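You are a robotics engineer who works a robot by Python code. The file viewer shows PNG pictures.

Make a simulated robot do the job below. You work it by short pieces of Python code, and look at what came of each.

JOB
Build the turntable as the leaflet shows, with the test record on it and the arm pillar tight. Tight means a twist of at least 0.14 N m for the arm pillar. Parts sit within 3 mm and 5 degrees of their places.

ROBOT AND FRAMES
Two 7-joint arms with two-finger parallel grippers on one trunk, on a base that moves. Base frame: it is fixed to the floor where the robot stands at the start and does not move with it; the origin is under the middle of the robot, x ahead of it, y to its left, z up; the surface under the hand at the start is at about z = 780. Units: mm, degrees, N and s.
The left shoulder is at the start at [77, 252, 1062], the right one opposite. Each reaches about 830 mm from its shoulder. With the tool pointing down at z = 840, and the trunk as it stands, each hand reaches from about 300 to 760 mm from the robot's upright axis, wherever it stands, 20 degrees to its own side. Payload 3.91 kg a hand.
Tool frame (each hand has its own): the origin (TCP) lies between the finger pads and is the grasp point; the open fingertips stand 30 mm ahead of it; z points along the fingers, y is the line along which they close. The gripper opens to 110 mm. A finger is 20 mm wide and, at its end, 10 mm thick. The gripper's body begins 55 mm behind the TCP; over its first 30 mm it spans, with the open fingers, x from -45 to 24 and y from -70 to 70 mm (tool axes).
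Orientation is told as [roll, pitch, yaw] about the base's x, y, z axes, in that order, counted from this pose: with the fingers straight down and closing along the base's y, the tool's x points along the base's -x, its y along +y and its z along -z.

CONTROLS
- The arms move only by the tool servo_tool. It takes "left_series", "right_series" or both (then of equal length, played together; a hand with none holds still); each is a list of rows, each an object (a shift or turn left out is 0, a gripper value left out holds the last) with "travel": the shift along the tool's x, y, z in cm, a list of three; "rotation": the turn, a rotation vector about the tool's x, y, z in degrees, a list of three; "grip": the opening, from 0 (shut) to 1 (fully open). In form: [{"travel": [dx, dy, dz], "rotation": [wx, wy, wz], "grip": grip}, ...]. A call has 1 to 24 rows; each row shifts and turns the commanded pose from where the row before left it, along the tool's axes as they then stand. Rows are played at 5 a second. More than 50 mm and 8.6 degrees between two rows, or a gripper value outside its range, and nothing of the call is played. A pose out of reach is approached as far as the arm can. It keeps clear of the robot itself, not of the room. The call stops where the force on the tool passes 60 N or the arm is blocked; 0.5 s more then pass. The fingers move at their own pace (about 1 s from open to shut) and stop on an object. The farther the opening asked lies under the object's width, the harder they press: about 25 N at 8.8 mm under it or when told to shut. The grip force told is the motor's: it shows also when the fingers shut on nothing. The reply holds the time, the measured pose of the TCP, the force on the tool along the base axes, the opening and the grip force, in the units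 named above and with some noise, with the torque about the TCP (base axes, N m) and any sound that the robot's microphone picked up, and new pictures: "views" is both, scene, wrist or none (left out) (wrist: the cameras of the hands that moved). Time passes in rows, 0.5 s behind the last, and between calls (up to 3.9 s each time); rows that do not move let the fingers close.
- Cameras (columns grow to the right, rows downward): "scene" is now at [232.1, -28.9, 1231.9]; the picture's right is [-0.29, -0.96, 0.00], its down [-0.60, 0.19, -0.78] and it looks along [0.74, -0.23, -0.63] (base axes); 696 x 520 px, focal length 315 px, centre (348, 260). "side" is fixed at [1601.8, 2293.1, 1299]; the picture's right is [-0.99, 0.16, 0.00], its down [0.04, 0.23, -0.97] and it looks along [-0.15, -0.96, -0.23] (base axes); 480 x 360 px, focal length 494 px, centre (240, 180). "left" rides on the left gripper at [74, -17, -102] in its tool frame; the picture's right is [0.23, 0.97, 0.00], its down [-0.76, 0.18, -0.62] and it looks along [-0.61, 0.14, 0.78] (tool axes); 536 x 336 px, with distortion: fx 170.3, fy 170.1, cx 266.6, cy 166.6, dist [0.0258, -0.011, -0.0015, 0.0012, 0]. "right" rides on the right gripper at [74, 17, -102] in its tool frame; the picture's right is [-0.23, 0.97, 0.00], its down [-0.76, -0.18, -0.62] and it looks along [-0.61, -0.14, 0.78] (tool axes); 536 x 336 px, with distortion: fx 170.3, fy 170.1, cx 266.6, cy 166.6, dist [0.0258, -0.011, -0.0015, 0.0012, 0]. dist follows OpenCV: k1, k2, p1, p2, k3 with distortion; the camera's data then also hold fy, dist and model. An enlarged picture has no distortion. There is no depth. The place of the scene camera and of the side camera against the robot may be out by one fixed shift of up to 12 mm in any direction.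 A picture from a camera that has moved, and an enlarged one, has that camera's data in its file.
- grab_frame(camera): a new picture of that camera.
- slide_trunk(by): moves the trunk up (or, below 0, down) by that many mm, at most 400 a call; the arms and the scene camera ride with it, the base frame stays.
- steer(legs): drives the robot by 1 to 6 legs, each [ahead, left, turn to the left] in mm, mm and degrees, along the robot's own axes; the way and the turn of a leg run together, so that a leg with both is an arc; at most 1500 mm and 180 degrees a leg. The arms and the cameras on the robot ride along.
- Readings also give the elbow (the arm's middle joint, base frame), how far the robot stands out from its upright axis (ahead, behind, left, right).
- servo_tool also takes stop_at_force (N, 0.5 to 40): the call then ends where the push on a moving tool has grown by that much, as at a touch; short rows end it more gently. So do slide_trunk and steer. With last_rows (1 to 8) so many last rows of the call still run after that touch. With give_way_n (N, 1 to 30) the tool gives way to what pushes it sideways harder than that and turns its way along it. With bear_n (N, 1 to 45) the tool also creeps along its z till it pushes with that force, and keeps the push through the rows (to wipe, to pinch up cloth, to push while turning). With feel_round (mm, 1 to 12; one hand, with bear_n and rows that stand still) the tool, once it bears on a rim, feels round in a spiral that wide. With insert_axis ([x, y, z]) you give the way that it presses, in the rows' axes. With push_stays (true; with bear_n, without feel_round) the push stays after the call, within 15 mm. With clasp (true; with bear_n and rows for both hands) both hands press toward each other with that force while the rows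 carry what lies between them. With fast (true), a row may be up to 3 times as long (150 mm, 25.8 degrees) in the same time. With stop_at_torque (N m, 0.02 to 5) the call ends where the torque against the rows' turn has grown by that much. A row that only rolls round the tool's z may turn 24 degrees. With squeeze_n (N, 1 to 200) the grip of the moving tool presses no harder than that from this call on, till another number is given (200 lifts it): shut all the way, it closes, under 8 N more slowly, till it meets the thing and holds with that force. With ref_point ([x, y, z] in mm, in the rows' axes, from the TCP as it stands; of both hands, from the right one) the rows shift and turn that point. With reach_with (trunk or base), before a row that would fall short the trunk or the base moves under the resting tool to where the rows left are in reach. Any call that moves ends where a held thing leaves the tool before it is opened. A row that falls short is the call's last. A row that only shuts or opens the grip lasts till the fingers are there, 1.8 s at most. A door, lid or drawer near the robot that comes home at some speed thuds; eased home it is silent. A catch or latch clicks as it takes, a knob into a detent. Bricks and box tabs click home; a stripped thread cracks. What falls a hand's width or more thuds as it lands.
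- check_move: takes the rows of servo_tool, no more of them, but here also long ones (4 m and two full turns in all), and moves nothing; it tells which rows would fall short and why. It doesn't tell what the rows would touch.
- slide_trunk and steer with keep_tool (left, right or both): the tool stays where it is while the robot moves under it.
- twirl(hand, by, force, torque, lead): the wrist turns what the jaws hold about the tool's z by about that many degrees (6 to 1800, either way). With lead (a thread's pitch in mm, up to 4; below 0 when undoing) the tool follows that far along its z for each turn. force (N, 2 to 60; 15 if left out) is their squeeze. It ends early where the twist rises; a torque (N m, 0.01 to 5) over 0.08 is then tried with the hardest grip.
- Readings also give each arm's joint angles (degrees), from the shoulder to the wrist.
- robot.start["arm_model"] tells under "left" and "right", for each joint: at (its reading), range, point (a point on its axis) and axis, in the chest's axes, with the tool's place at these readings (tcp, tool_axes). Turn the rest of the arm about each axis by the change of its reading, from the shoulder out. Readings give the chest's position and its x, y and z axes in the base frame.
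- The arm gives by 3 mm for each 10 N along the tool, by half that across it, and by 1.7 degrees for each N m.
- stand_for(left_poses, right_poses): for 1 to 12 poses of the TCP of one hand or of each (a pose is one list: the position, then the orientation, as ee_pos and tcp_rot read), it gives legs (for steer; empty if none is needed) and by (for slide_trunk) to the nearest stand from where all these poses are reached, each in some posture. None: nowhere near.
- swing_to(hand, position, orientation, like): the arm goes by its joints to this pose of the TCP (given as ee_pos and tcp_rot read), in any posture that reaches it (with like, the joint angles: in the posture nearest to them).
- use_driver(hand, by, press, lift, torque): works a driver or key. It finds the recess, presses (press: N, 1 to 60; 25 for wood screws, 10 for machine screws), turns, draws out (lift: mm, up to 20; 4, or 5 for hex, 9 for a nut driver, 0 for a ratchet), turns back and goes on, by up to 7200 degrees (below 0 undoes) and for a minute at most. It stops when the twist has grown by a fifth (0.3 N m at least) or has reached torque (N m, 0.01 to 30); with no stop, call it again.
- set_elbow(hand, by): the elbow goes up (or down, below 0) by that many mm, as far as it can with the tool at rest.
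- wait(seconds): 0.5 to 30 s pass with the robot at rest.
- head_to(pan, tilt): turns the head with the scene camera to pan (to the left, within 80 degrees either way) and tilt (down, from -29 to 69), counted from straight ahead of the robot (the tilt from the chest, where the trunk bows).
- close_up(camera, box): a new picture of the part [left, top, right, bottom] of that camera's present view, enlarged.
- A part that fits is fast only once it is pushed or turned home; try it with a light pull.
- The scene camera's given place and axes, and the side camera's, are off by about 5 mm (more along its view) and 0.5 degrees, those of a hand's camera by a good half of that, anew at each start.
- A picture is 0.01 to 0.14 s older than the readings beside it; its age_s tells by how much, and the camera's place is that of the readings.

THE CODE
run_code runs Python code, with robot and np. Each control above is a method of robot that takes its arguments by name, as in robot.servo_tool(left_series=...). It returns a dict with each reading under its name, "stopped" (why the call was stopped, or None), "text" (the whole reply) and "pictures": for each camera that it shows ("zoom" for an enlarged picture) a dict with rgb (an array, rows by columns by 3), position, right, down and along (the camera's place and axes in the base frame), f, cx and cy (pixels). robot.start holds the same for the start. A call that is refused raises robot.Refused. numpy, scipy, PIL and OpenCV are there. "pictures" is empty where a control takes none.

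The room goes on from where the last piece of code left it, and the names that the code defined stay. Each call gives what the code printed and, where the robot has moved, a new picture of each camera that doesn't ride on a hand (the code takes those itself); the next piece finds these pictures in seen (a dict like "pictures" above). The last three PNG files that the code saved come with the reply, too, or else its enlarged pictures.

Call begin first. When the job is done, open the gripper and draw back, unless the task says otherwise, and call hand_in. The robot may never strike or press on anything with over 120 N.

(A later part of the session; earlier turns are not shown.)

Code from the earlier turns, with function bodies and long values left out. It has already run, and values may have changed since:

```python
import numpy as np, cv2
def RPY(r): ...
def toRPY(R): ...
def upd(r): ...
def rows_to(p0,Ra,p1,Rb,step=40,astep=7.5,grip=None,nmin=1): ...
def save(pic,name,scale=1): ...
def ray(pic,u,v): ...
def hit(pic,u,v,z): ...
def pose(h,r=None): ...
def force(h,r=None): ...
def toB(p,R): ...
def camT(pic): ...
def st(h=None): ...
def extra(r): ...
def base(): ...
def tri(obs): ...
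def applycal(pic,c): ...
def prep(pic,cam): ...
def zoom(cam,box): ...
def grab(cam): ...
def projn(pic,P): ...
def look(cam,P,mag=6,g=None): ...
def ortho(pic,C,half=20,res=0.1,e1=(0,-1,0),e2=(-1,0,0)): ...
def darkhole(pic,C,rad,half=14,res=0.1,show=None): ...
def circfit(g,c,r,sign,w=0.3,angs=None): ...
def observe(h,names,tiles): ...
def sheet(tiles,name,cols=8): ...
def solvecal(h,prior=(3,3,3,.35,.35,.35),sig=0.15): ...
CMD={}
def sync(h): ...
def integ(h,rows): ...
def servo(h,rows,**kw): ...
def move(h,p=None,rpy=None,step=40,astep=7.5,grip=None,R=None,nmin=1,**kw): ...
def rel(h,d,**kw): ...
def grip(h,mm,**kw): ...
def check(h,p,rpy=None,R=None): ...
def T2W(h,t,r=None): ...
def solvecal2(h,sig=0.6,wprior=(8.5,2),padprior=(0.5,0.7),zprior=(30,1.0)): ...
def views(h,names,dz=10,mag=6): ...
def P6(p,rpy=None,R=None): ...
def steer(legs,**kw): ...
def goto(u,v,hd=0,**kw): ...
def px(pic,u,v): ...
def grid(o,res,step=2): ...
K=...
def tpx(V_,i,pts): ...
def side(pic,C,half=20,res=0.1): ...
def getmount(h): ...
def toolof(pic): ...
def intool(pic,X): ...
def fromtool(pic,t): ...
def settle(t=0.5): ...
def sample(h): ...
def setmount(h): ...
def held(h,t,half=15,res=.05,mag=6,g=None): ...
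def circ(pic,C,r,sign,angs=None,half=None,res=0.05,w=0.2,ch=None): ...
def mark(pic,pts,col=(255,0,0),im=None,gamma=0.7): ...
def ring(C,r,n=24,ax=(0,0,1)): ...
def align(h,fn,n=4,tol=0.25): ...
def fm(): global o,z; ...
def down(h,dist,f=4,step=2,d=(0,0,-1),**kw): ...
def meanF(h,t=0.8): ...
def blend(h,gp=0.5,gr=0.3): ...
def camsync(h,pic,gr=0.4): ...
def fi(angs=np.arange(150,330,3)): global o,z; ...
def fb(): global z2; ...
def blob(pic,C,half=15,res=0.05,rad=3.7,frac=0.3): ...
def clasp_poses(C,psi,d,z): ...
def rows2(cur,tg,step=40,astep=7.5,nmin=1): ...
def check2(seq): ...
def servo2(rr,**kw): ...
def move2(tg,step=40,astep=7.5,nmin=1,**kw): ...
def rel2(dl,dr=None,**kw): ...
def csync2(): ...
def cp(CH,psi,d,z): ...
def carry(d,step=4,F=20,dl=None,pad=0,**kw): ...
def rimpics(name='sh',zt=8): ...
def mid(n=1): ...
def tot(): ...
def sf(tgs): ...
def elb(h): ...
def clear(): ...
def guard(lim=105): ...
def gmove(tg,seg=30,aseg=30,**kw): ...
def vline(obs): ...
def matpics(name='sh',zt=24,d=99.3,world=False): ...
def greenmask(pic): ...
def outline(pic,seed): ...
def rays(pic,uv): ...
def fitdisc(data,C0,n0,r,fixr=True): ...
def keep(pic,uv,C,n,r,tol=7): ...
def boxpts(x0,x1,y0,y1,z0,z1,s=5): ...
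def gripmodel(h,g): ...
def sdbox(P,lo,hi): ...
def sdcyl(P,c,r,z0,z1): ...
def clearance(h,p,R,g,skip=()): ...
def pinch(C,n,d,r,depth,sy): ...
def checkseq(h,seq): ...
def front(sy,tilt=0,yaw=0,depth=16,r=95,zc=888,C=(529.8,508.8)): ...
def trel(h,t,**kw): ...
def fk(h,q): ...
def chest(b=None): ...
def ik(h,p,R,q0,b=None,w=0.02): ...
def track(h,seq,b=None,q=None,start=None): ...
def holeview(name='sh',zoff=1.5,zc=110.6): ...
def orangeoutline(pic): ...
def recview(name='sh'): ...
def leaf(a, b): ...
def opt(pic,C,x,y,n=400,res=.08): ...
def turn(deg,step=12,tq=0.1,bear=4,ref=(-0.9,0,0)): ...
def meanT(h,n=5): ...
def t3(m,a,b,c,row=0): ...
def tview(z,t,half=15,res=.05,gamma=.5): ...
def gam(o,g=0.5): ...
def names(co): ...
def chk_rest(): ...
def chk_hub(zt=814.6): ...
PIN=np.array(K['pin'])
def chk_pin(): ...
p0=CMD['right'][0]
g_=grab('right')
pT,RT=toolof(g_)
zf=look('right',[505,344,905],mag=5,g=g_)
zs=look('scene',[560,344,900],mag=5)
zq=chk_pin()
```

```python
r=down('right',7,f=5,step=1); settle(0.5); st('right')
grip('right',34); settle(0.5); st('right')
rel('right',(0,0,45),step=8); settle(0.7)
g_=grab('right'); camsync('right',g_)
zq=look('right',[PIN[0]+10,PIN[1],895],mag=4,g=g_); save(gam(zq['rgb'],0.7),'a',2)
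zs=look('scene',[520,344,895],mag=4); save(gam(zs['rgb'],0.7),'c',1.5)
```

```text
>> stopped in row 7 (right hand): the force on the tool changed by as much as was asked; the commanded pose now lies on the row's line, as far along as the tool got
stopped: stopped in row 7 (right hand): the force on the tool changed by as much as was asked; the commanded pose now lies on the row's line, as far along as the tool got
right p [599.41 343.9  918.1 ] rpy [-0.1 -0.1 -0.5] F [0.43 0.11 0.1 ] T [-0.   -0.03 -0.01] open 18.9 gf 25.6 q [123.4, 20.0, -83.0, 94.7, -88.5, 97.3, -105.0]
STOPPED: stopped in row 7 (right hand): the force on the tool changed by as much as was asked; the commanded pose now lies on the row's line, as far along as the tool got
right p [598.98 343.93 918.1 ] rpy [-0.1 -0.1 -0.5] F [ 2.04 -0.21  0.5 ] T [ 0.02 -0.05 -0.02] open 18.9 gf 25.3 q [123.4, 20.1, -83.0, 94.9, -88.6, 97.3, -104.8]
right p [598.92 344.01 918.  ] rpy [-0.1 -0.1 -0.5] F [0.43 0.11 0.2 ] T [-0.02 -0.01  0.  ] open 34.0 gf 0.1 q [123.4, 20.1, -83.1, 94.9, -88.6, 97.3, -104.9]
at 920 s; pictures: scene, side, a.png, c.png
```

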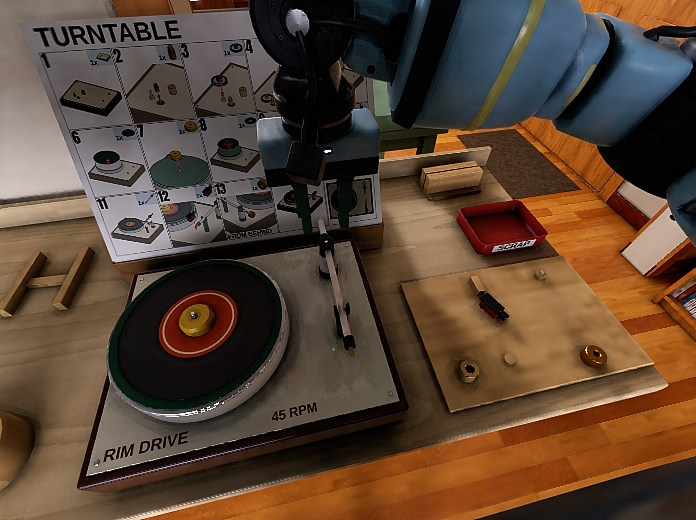

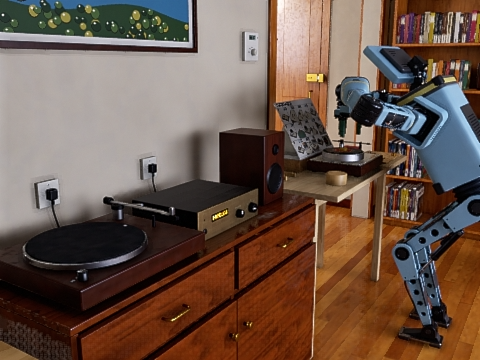

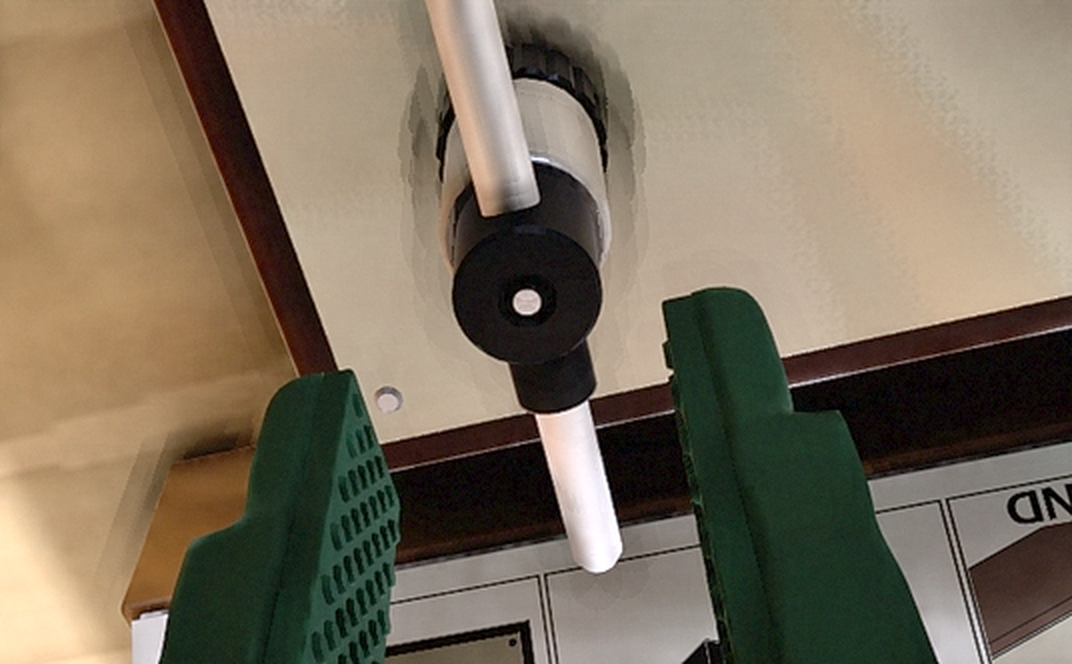

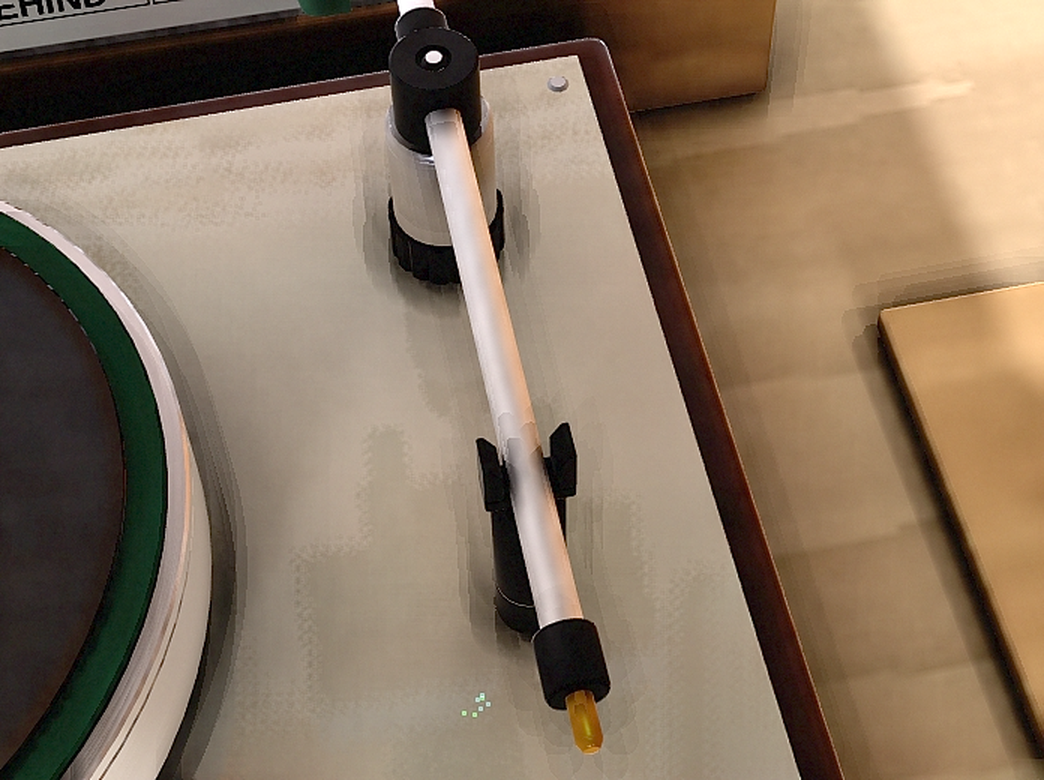

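```python
TS=np.array([645,343.5,896.]); GT=np.array([447,344.5,896.])
PT=[];PG=[]
def vw(p_,yaw,tg,lst,mag=6):
    move('right',p_,rpy=[0,0,yaw],step=30,astep=7); settle(0.7)
    g_=grab('right'); camsync('right',g_); lst.append(look('right',tg,mag=mag,g=g_))
grip('right',70)
vw((645,343,965),0,TS,PT)
vw((640,280,960),0,TS,PT)
vw((635,335,965),-45,TS,PT)
vw((640,350,965),-90,TS,PT)
vw((445,345,955),-90,GT,PG)
vw((445,345,955),-135,GT,PG)
vw((445,345,955),-180,GT,PG)
move('right',(445,345,960),rpy=[0,0,-90],astep=7)
vw((445,345,955),-30,GT,PG)
vw((455,280,955),0,GT,PG)
st('right')
def tiles(L,g=0.6): return [cv2.resize(gam(q['rgb'],g),(536,336),interpolation=cv2.INTER_AREA) for q in L]
sheet(tiles(PT+PG),'a',3)
```

```text
right p [454.47 279.26 955.9 ] rpy [ 0.2  0.1 -0.1] F [-0.07  0.08  0.3 ] T [ 0.02  0.01 -0.01] open 69.8 gf 0.0 q [124.2, 35.2, -75.5, 129.5, -78.5, 100.7, -84.6]
at 944 s; pictures: scene, side, a.png
```

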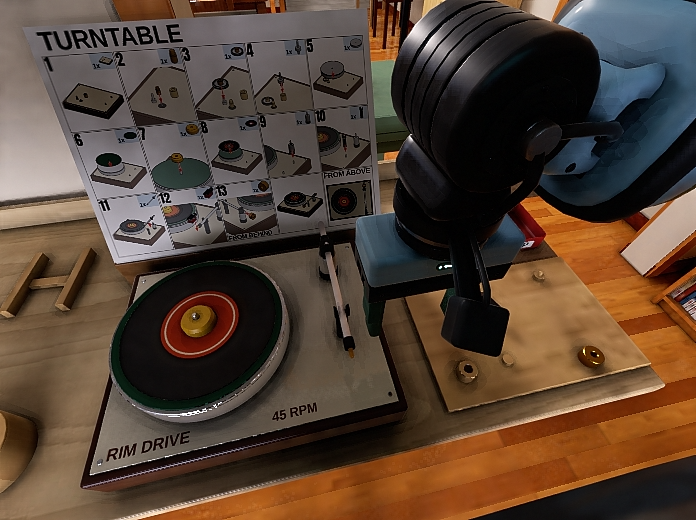

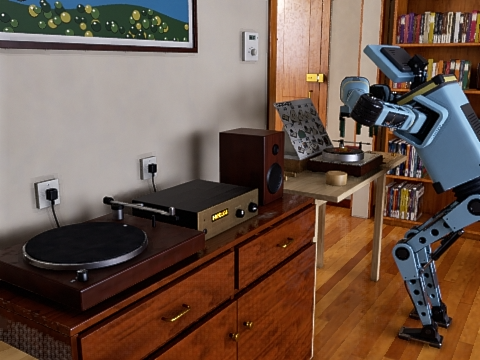

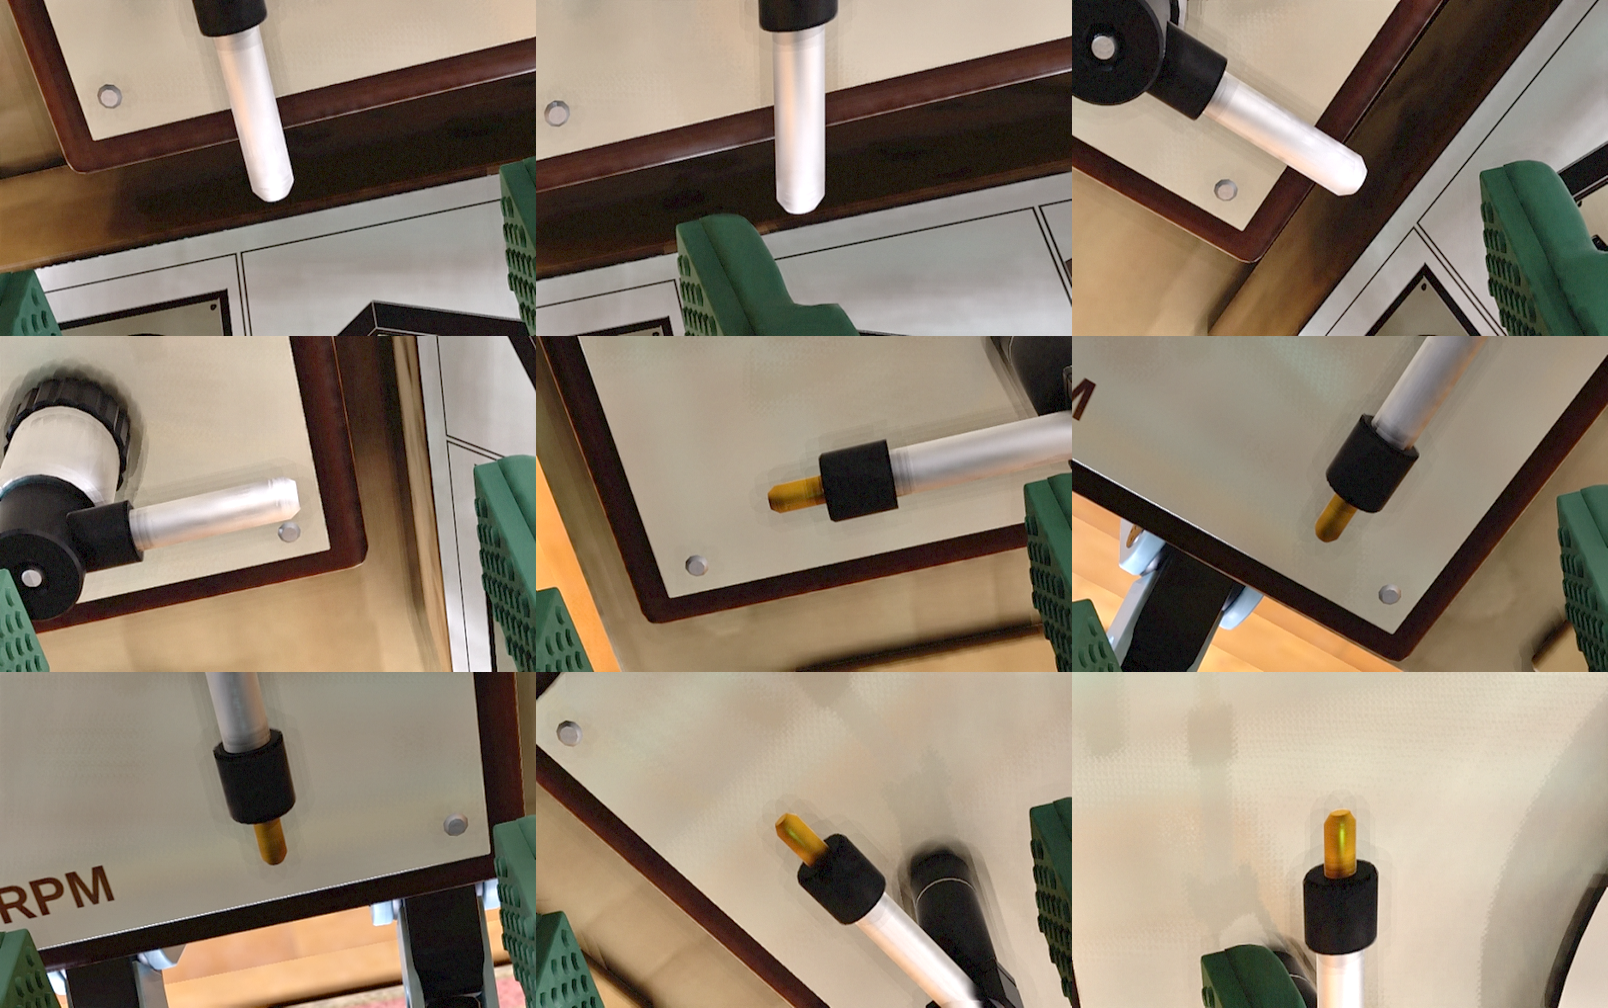

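```python
TE,e_=tri([px(PT[0],274,195),px(PT[1],263,207),px(PT[2],284,182),px(PT[3],297,160)]); print('tail',TE,e_)
print('pin',tri([px(PT[2],31,47),px(PT[3],33,241)]))
GTP,e_=tri([px(PG[0],234,165),px(PG[1],251,201),px(PG[2],274,189),px(PG[3],246,147),px(PG[4],268,141)]); print('gold',GTP,e_)
GC,e_=tri([px(PG[0],323,144),px(PG[1],301,127),px(PG[2],255,104),px(PG[3],305,206),px(PG[4],269,235)]); print('collar',GC,e_)
K['tail']=TE;K['gold']=GTP;K['gcollar']=GC
PH=[]; HC0=np.array([512,110,800.])
rel('right',(20,-60,0))
vw((505,112,870),20,HC0,PH,5)
vw((512,112,865),-25,HC0,PH,5)
vw((512,105,865),-70,HC0,PH,5)
vw((512,112,865),-115,HC0,PH,5)
vw((512,112,865),-160,HC0,PH,5)
vw((512,115,865),-205,HC0,PH,5)
st('right')
sheet(tiles(PH),'a',3)
```

```text
tail [650.66 342.85 895.42] [0.65, 1.53, 1.37, 0.55]
pin (array([598.12, 341.47, 900.95]), [0.24, 0.24])
gold [441.65 344.56 895.97] [1.22, 1.46, 0.95, 0.54, 1.24]
collar [457.48 344.46 895.66] [1.33, 1.26, 0.89, 0.67, 1.33]
right p [510.98 114.26 863.7 ] rpy [ -0.1   0.2 155. ] F [-0.6  -0.52 -0.7 ] T [ 0.03 -0.    0.08] open 69.8 gf 0.2 q [108.0, 63.4, -75.5, 125.7, -94.2, 95.0, 86.0]
at 959 s; pictures: scene, side, a.png
```

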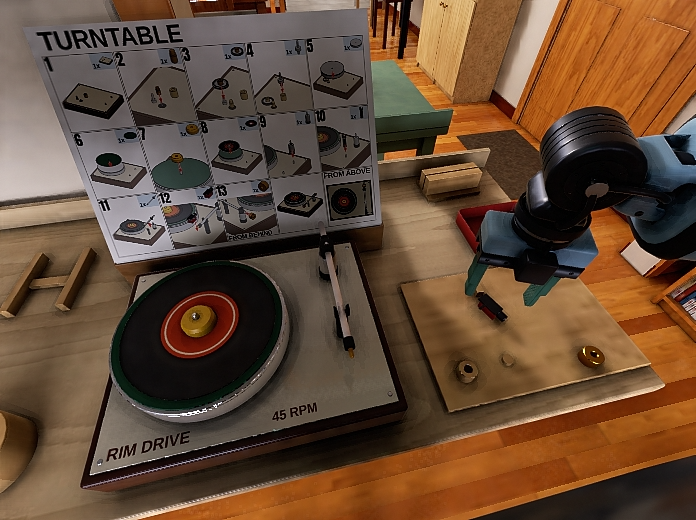

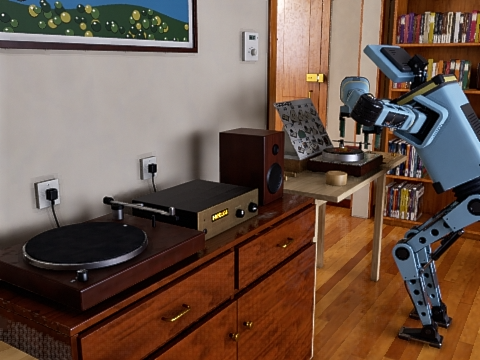

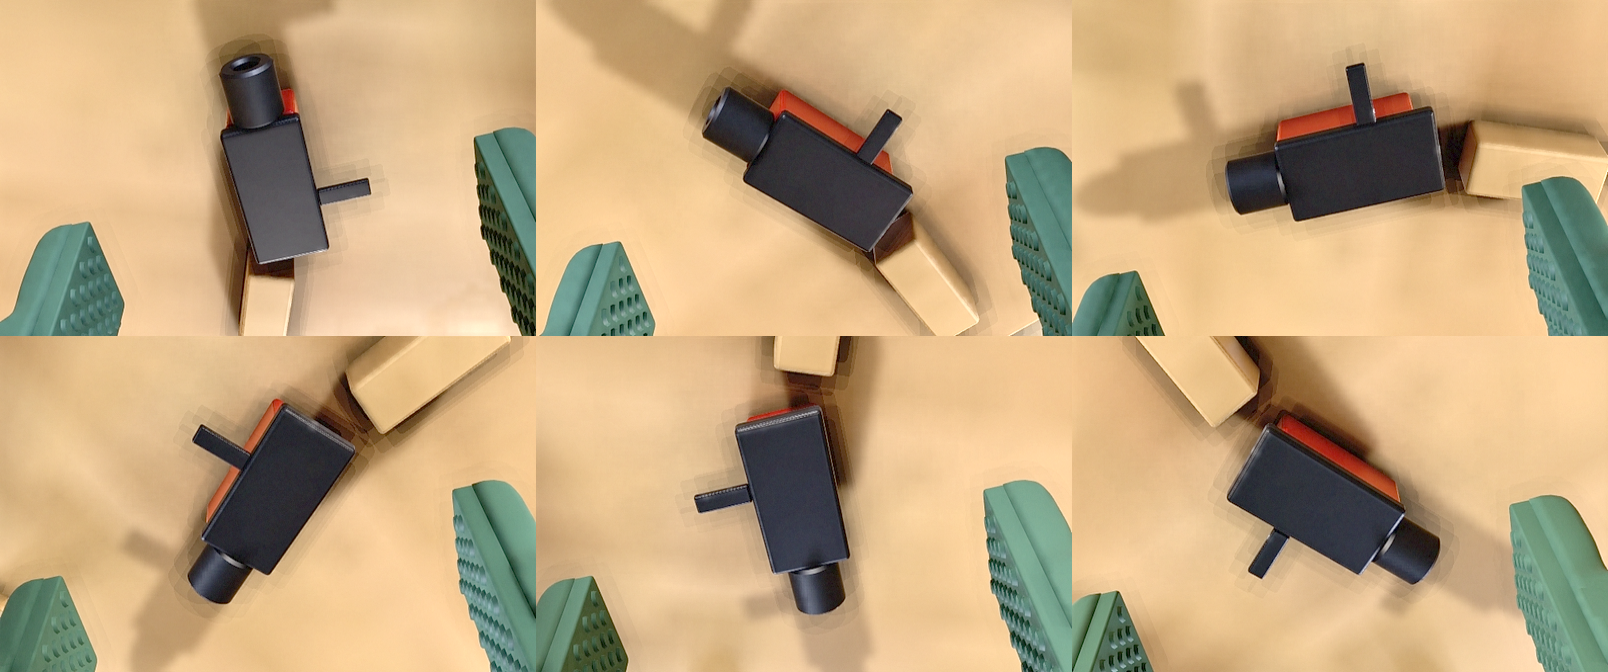

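```python
# plate corners (front, lift side) ; (front, other) ; (rear, other); (rear, lift side)
c1=tri([px(PH[0],328,246),px(PH[1],376,194),px(PH[2],362,111),px(PH[3],285,72),px(PH[4],202,95),px(PH[5],156,161)]);print(c1)
c2=tri([px(PH[0],256,263),px(PH[1],335,251),px(PH[2],371,189),px(PH[3],354,113),px(PH[4],285,78),px(PH[5],200,96)]);print(c2)
c3=tri([px(PH[0],222,135),px(PH[1],209,179),px(PH[2],223,221),px(PH[3],268,237),px(PH[4],313,221),px(PH[5],331,180)]);print(c3)
c4=tri([px(PH[0],300,119),px(PH[1],249,115),px(PH[2],206,146),px(PH[3],203,201),px(PH[4],238,237),px(PH[5],289,238)]);print(c4)
HC=(c1[0]+c2[0]+c3[0]+c4[0])/4; dr=(c3[0]+c4[0]-c1[0]-c2[0])/2; print(HC,dr,np.linalg.norm(dr),np.degrees(np.arctan2(dr[1],dr[0])))
sock=tri([px(PH[0],246,65),px(PH[1],179,110)]);print('sock',sock)
cc=tri([px(PH[0],251,92),px(PH[1],203,124),px(PH[2],184,184),px(PH[3],220,234),px(PH[4],281,246),px(PH[5],336,214)]);print('collar centre',cc)
dr=dr*[1,1,0]; dr/=np.linalg.norm(dr); dl=np.cross([0,0,1.],dr)*-1
print(dl)
TT=[]
TT.append(grid(gam(ortho(PH[2],HC+dl*8.5+[0,0,-8]+dr*5,25,0.1,e1=dr,e2=(0,0,-1))),0.1,2))
TT.append(grid(gam(ortho(PH[0],HC+dr*28.5+[0,0,-8],25,0.1,e1=-dl,e2=(0,0,-1))),0.1,2))
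TT.append(grid(gam(ortho(PH[4],HC-dr*16.5+[0,0,-8],25,0.1,e1=dl,e2=(0,0,-1))),0.1,2))
sheet(TT,'a',3)
zs=look('scene',HC,mag=10); save(gam(zs['rgb'],0.7),'b',1.2)
```

```text
(array([528.68, 125.91, 805.5 ]), [1.07, 0.67, 0.48, 0.6, 0.95, 1.12])
(array([534.19, 110.23, 806.11]), [0.93, 1.18, 0.07, 0.22, 0.99, 0.35])
(array([503.58,  99.46, 806.07]), [0.92, 0.71, 0.3, 0.42, 0.49, 0.88])
(array([498.08, 115.14, 805.92]), [0.73, 0.57, 0.4, 0.53, 0.79, 0.63])
[516.13 112.68 805.9 ] [-30.6  -10.78   0.19] 32.445220851169594 -160.6013232177116
sock (array([490.14, 102.93, 799.28]), [0.46, 0.46])
collar centre (array([494.56, 104.82, 802.08]), [0.39, 1.05, 0.18, 0.36, 0.6, 0.68])
[-0.33  0.94 -0.  ]
at 959 s; pictures: a.png, b.png
```

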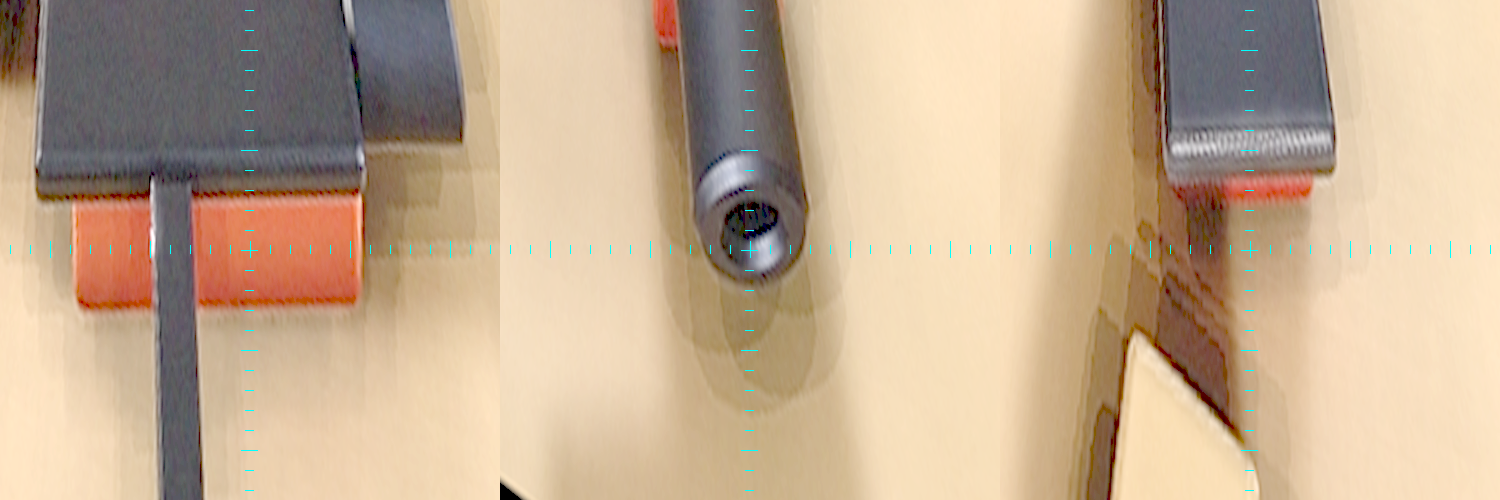

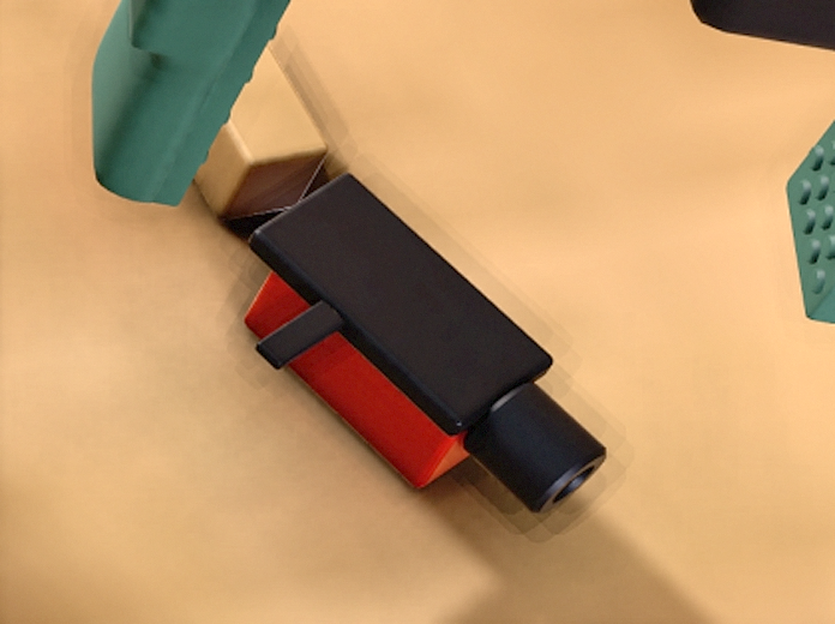

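```python
GP=HC+dr*10.5; print(GP)
for yw in (-130,-55): move('right',(512,110,870),rpy=[0,0,yw],astep=8,grip=30/110)
move('right',(GP[0],GP[1],865),rpy=[0,0,19.4],astep=8); settle(0.7)
g_=grab('right'); camsync('right',g_)
move('right',(GP[0],GP[1],845),rpy=[0,0,19.4],step=7); settle(0.7); st('right')
def chk_hs(tz=None):
    g_=grab('right'); pT,RT=toolof(g_); tz=tz or pT[2]-805.9; print(pT,toRPY(RT),tz)
    zq=look('right',fromtool(g_,(-3,0,tz)),mag=4,g=g_)
    a_=tview(zq,(-3,0,tz),half=28,res=0.07)
    save(a_,'a'); return zq
zq=chk_hs()
```

```text
[506.23 109.2  805.9 ]
right p [507.32 109.62 845.7 ] rpy [ 0.2  0.1 19.5] F [-0.79 -0.16 -0.1 ] T [0.04 0.   0.01] open 30.0 gf 0.1 q [107.0, 65.1, -78.0, 126.3, -96.0, 92.3, -139.4]
[506.82 107.13 846.16] [ 0.19  0.14 19.51] 40.260819019148926
at 969 s; pictures: scene, side, a.png
```

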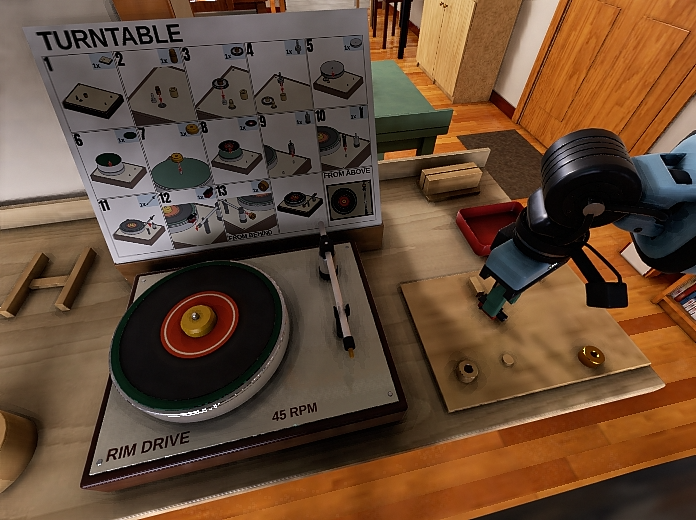

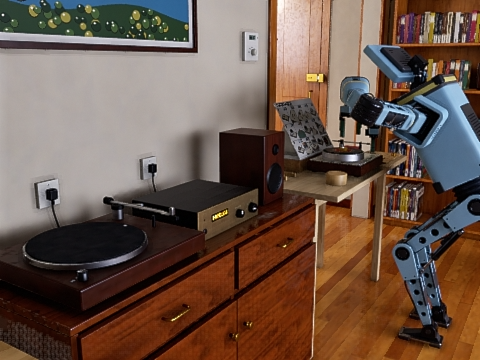

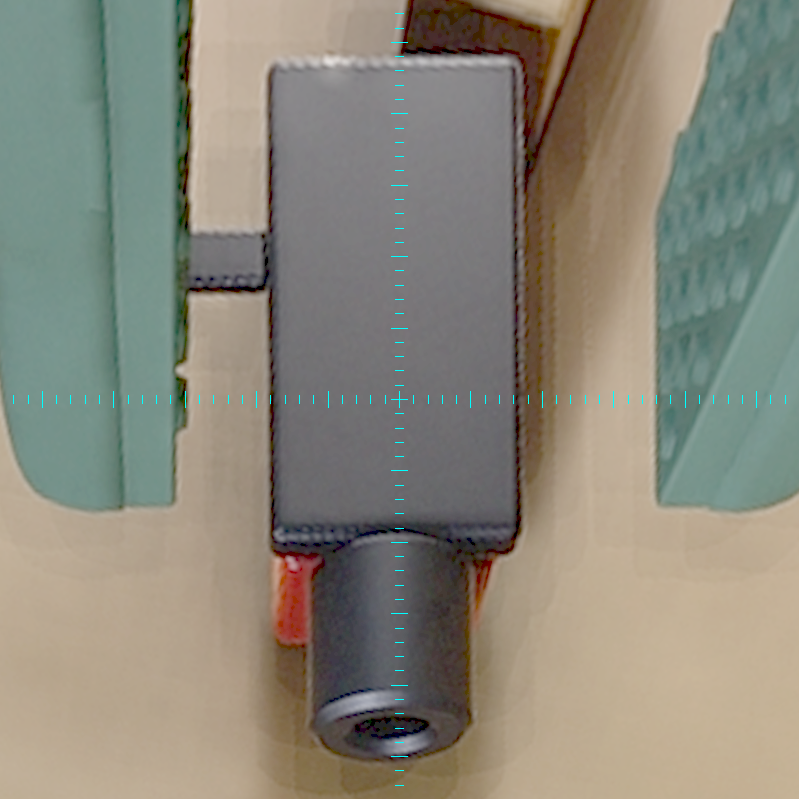

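```python
CMD['right']=(toolof(zq)[0].copy(),CMD['right'][1])
trel('right',(1.0,0.2,4),step=4)
r=down('right',CMD['right'][0][2]-824.8,f=2.5,step=2); settle(0.7)
zq=chk_hs()
```

```text
stopped: None
right p [504.11 108.29 824.3 ] rpy [ 0.2  0.1 19.5] F [-0.01 -0.14 -0.2 ] T [-0.01  0.01 -0.02] open 30.0 gf 0.0 q [107.2, 65.2, -81.8, 126.3, -98.2, 89.2, -139.2]
[504.49 108.19 822.11] [ 0.23  0.17 19.46] 16.20867048433854
at 973 s; pictures: scene, side, a.png
```

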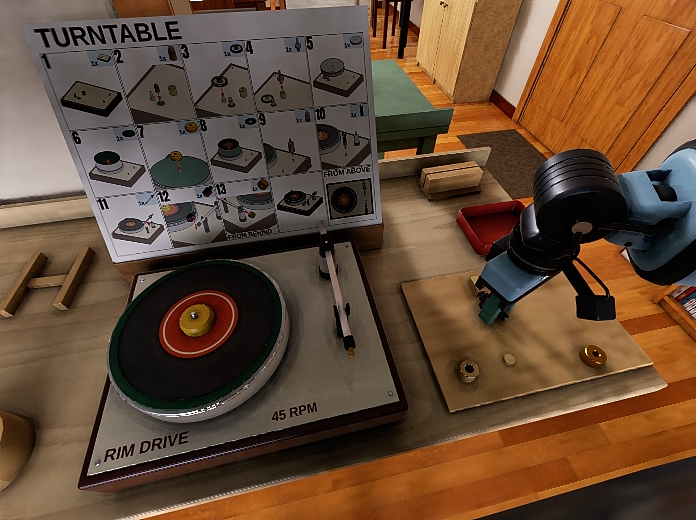

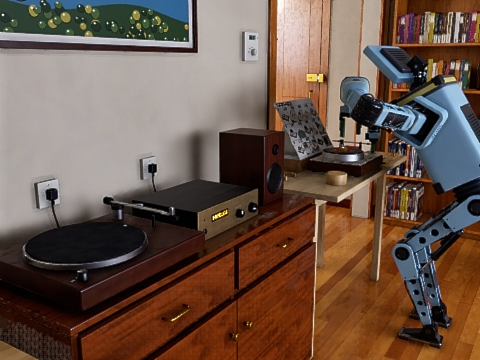

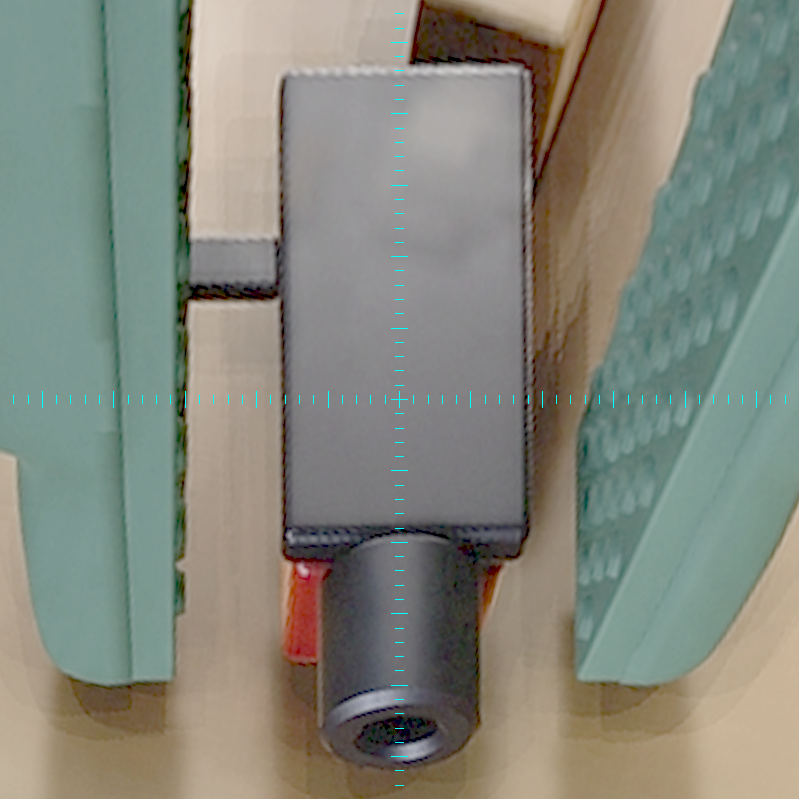

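```python
grip('right',21); 
r=grip('right',0,squeeze_n=200); settle(0.6); st('right')
zq=chk_hs(18.2); a1=tview(zq,(-3,0,18.2),half=28,res=0.07)
r=down('right',15,f=5,step=2.5,d=(0,0,1)); settle(0.7); st('right')
zq=chk_hs(18.2); a2=tview(zq,(-3,0,18.2),half=28,res=0.07)
sheet([a1,a2],'a',2); HSREF=zq
```

```text
right p [504.47 108.33 824.4 ] rpy [ 0.2  0.1 19.5] F [ 0.63 -0.11  0.3 ] T [ 0.02 -0.02 -0.01] open 17.0 gf 25.3 q [107.2, 65.2, -81.7, 126.2, -98.2, 89.2, -139.2]
[504.49 108.19 822.11] [ 0.23  0.17 19.45] 18.2
stopped: None
right p [504.75 109.38 838.  ] rpy [ 0.2  0.1 19.5] F [-0.3  -0.26  0.4 ] T [ 0.03 -0.01 -0.03] open 17.0 gf 25.7 q [108.6, 65.3, -80.4, 126.6, -96.1, 91.0, -139.1]
right p [504.83 109.44 838.  ] rpy [ 0.2  0.1 19.5] F [ 0.19 -0.37 -0.7 ] T [-0.   -0.01 -0.02] open 17.0 gf 24.8 q [108.6, 65.3, -80.4, 126.6, -96.2, 91.0, -139.1]
[505.53 108.49 838.3 ] [ 0.19  0.11 19.6 ] 18.2
at 977 s; pictures: scene, side, a.png
```

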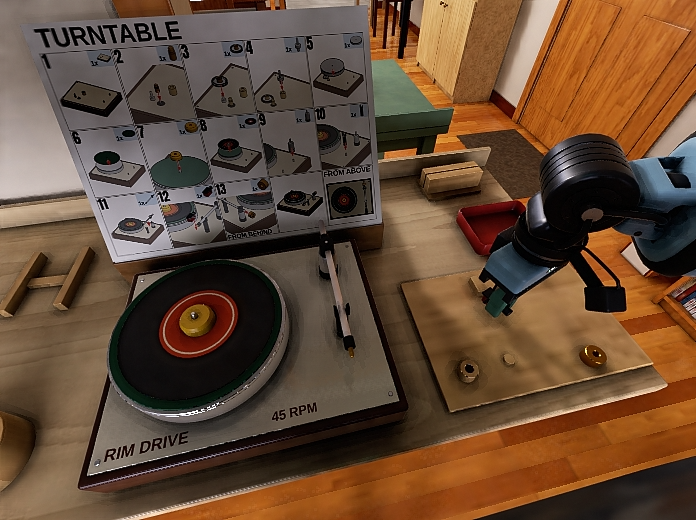

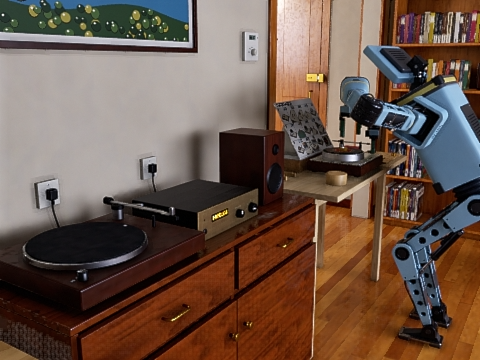

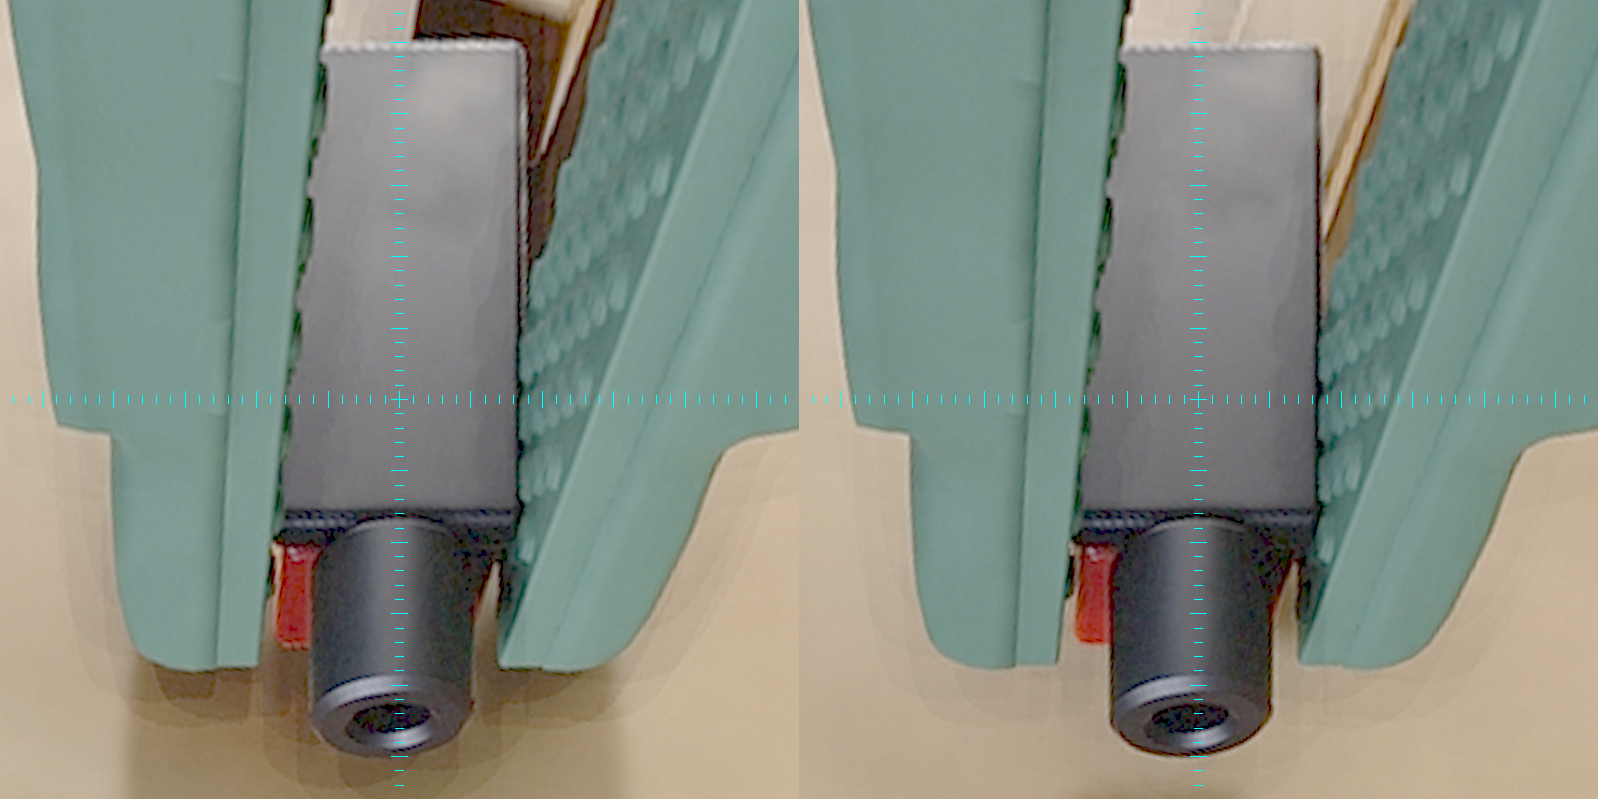

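```python
SOCK=np.array([17.1,-0.2,23.8])
rel('right',(0,0,100),step=25)
move('right',(480,160,955),rpy=[0,0,-50],step=25,astep=7)
move('right',(455,210,955),rpy=[0,0,-115],step=25,astep=7)
move('right',(430,260,955),rpy=[0,0,-180.5],step=25,astep=7); settle(0.5)
g_=grab('right'); camsync('right',g_)
print(checkseq('right',[(np.array([412,344.7,955.]),RPY([0,0,-180.5])),(np.array([412,344.7,919.6]),RPY([0,0,-180.5])),(np.array([436,344.7,919.6]),RPY([0,0,-180.5]))]))
st('right')
```

```text
3 every row is in reach
{'stopped': None, 'text': 'every row is in reach', 'every row is in reach': '', 'pictures': {}}
right p [427.18 262.03 953.4 ] rpy [ -0.1   0.  179.7] F [0.  0.  0.6] T [ 0.02 -0.01 -0.03] open 17.0 gf 25.6 q [136.7, 40.1, -85.7, 135.8, -72.8, 91.4, 96.4]
at 986 s; pictures: scene, side
```

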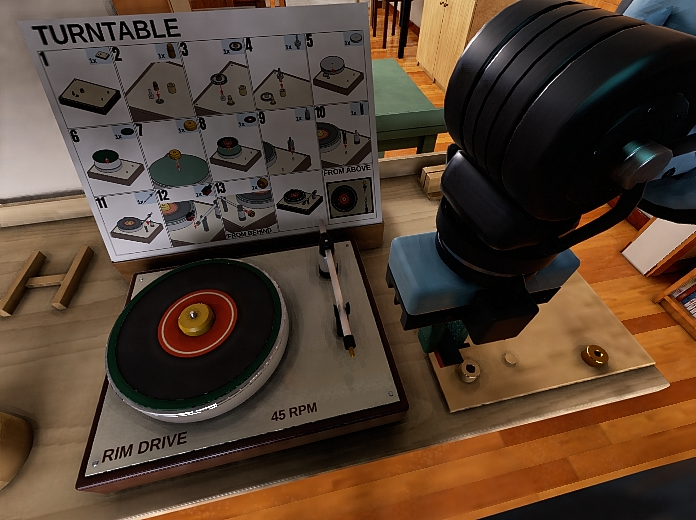

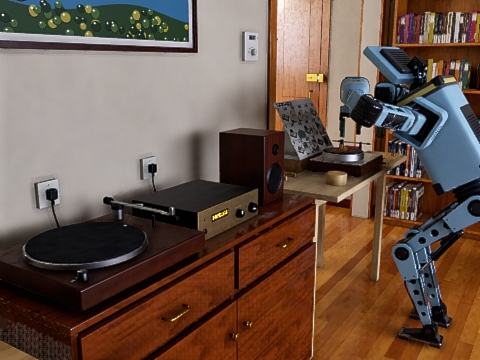

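```python
move('right',(413,344.7,950),rpy=[0,0,-180.5],step=20); settle(0.6)
g_=grab('right'); camsync('right',g_)
move('right',(414,344.7,919.6),rpy=[0,0,-180.5],step=6,stop_at_force=3); settle(0.8); st('right')
def chk_ins(mag=5):
    g_=grab('right'); pT,RT=toolof(g_); print('tool',pT,toRPY(RT),'gold in tool',intool(g_,GTP))
    zq=look('right',fromtool(g_,(30,0,23.8)),mag=mag,g=g_)
    save(tview(zq,(30,0,23.8),half=26,res=0.065),'a')
    zs=look('side',GTP,mag=12); save(gam(zs['rgb'],0.7),'b',2.5)
    return zq,zs
zq,zs=chk_ins()
```

```text
right p [414.05 344.96 920.1 ] rpy [ -0.1   0.  179.7] F [-0.38 -0.33 -0.1 ] T [-0.04 -0.06  0.01] open 17.0 gf 24.8 q [133.6, 22.8, -90.2, 131.1, -79.4, 86.3, 108.0]
tool [414.84 346.24 919.  ] [ -0.1    0.02 179.52] gold in tool [26.81  1.49 23.04]
at 990 s; pictures: scene, side, a.png, b.png
```

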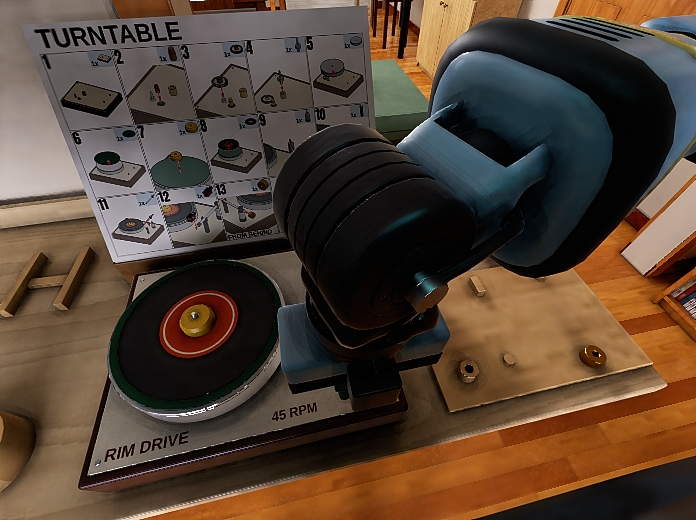

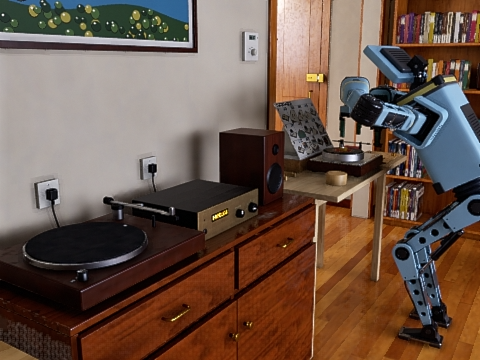

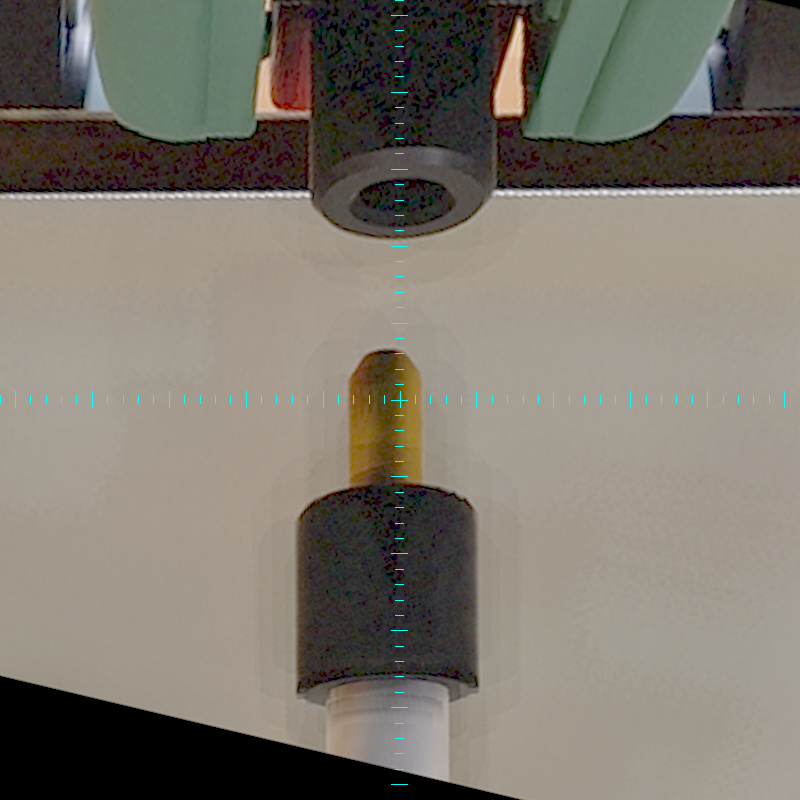

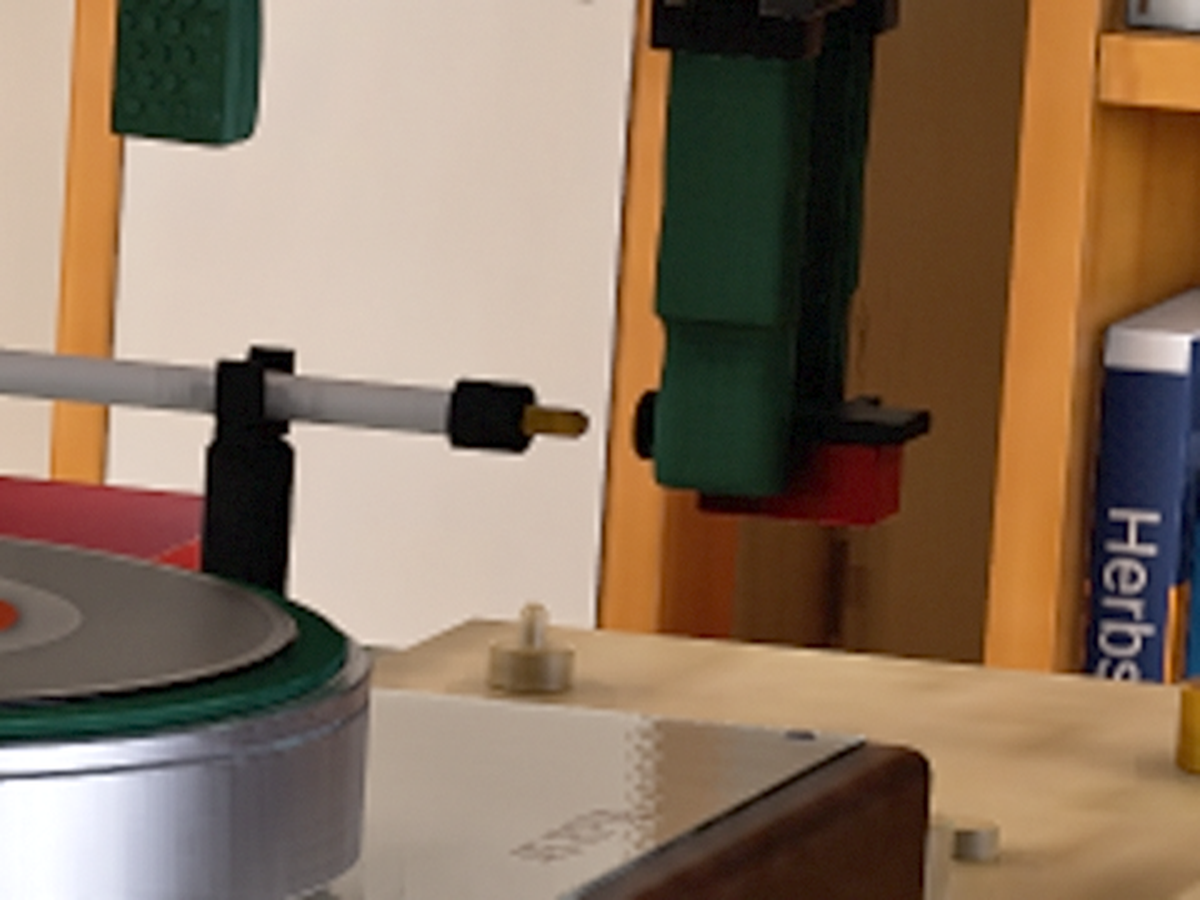

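```python
CMD['right']=(toolof(zq)[0].copy(),CMD['right'][1])
trel('right',(6,1.1,0.4),step=2); settle(0.8); st('right')
zq,zs=chk_ins()
```

```text
right p [420.06 345.67 919.2 ] rpy [ -0.1   0.  179.7] F [-0.55  0.18  0.4 ] T [0.01 0.01 0.  ] open 17.0 gf 25.2 q [133.4, 23.1, -90.3, 130.0, -79.5, 86.5, 106.7]
tool [421.74 345.23 918.98] [ -0.13  -0.03 179.53] gold in tool [19.92  0.56 23.  ]
at 992 s; pictures: scene, side, a.png, b.png
```

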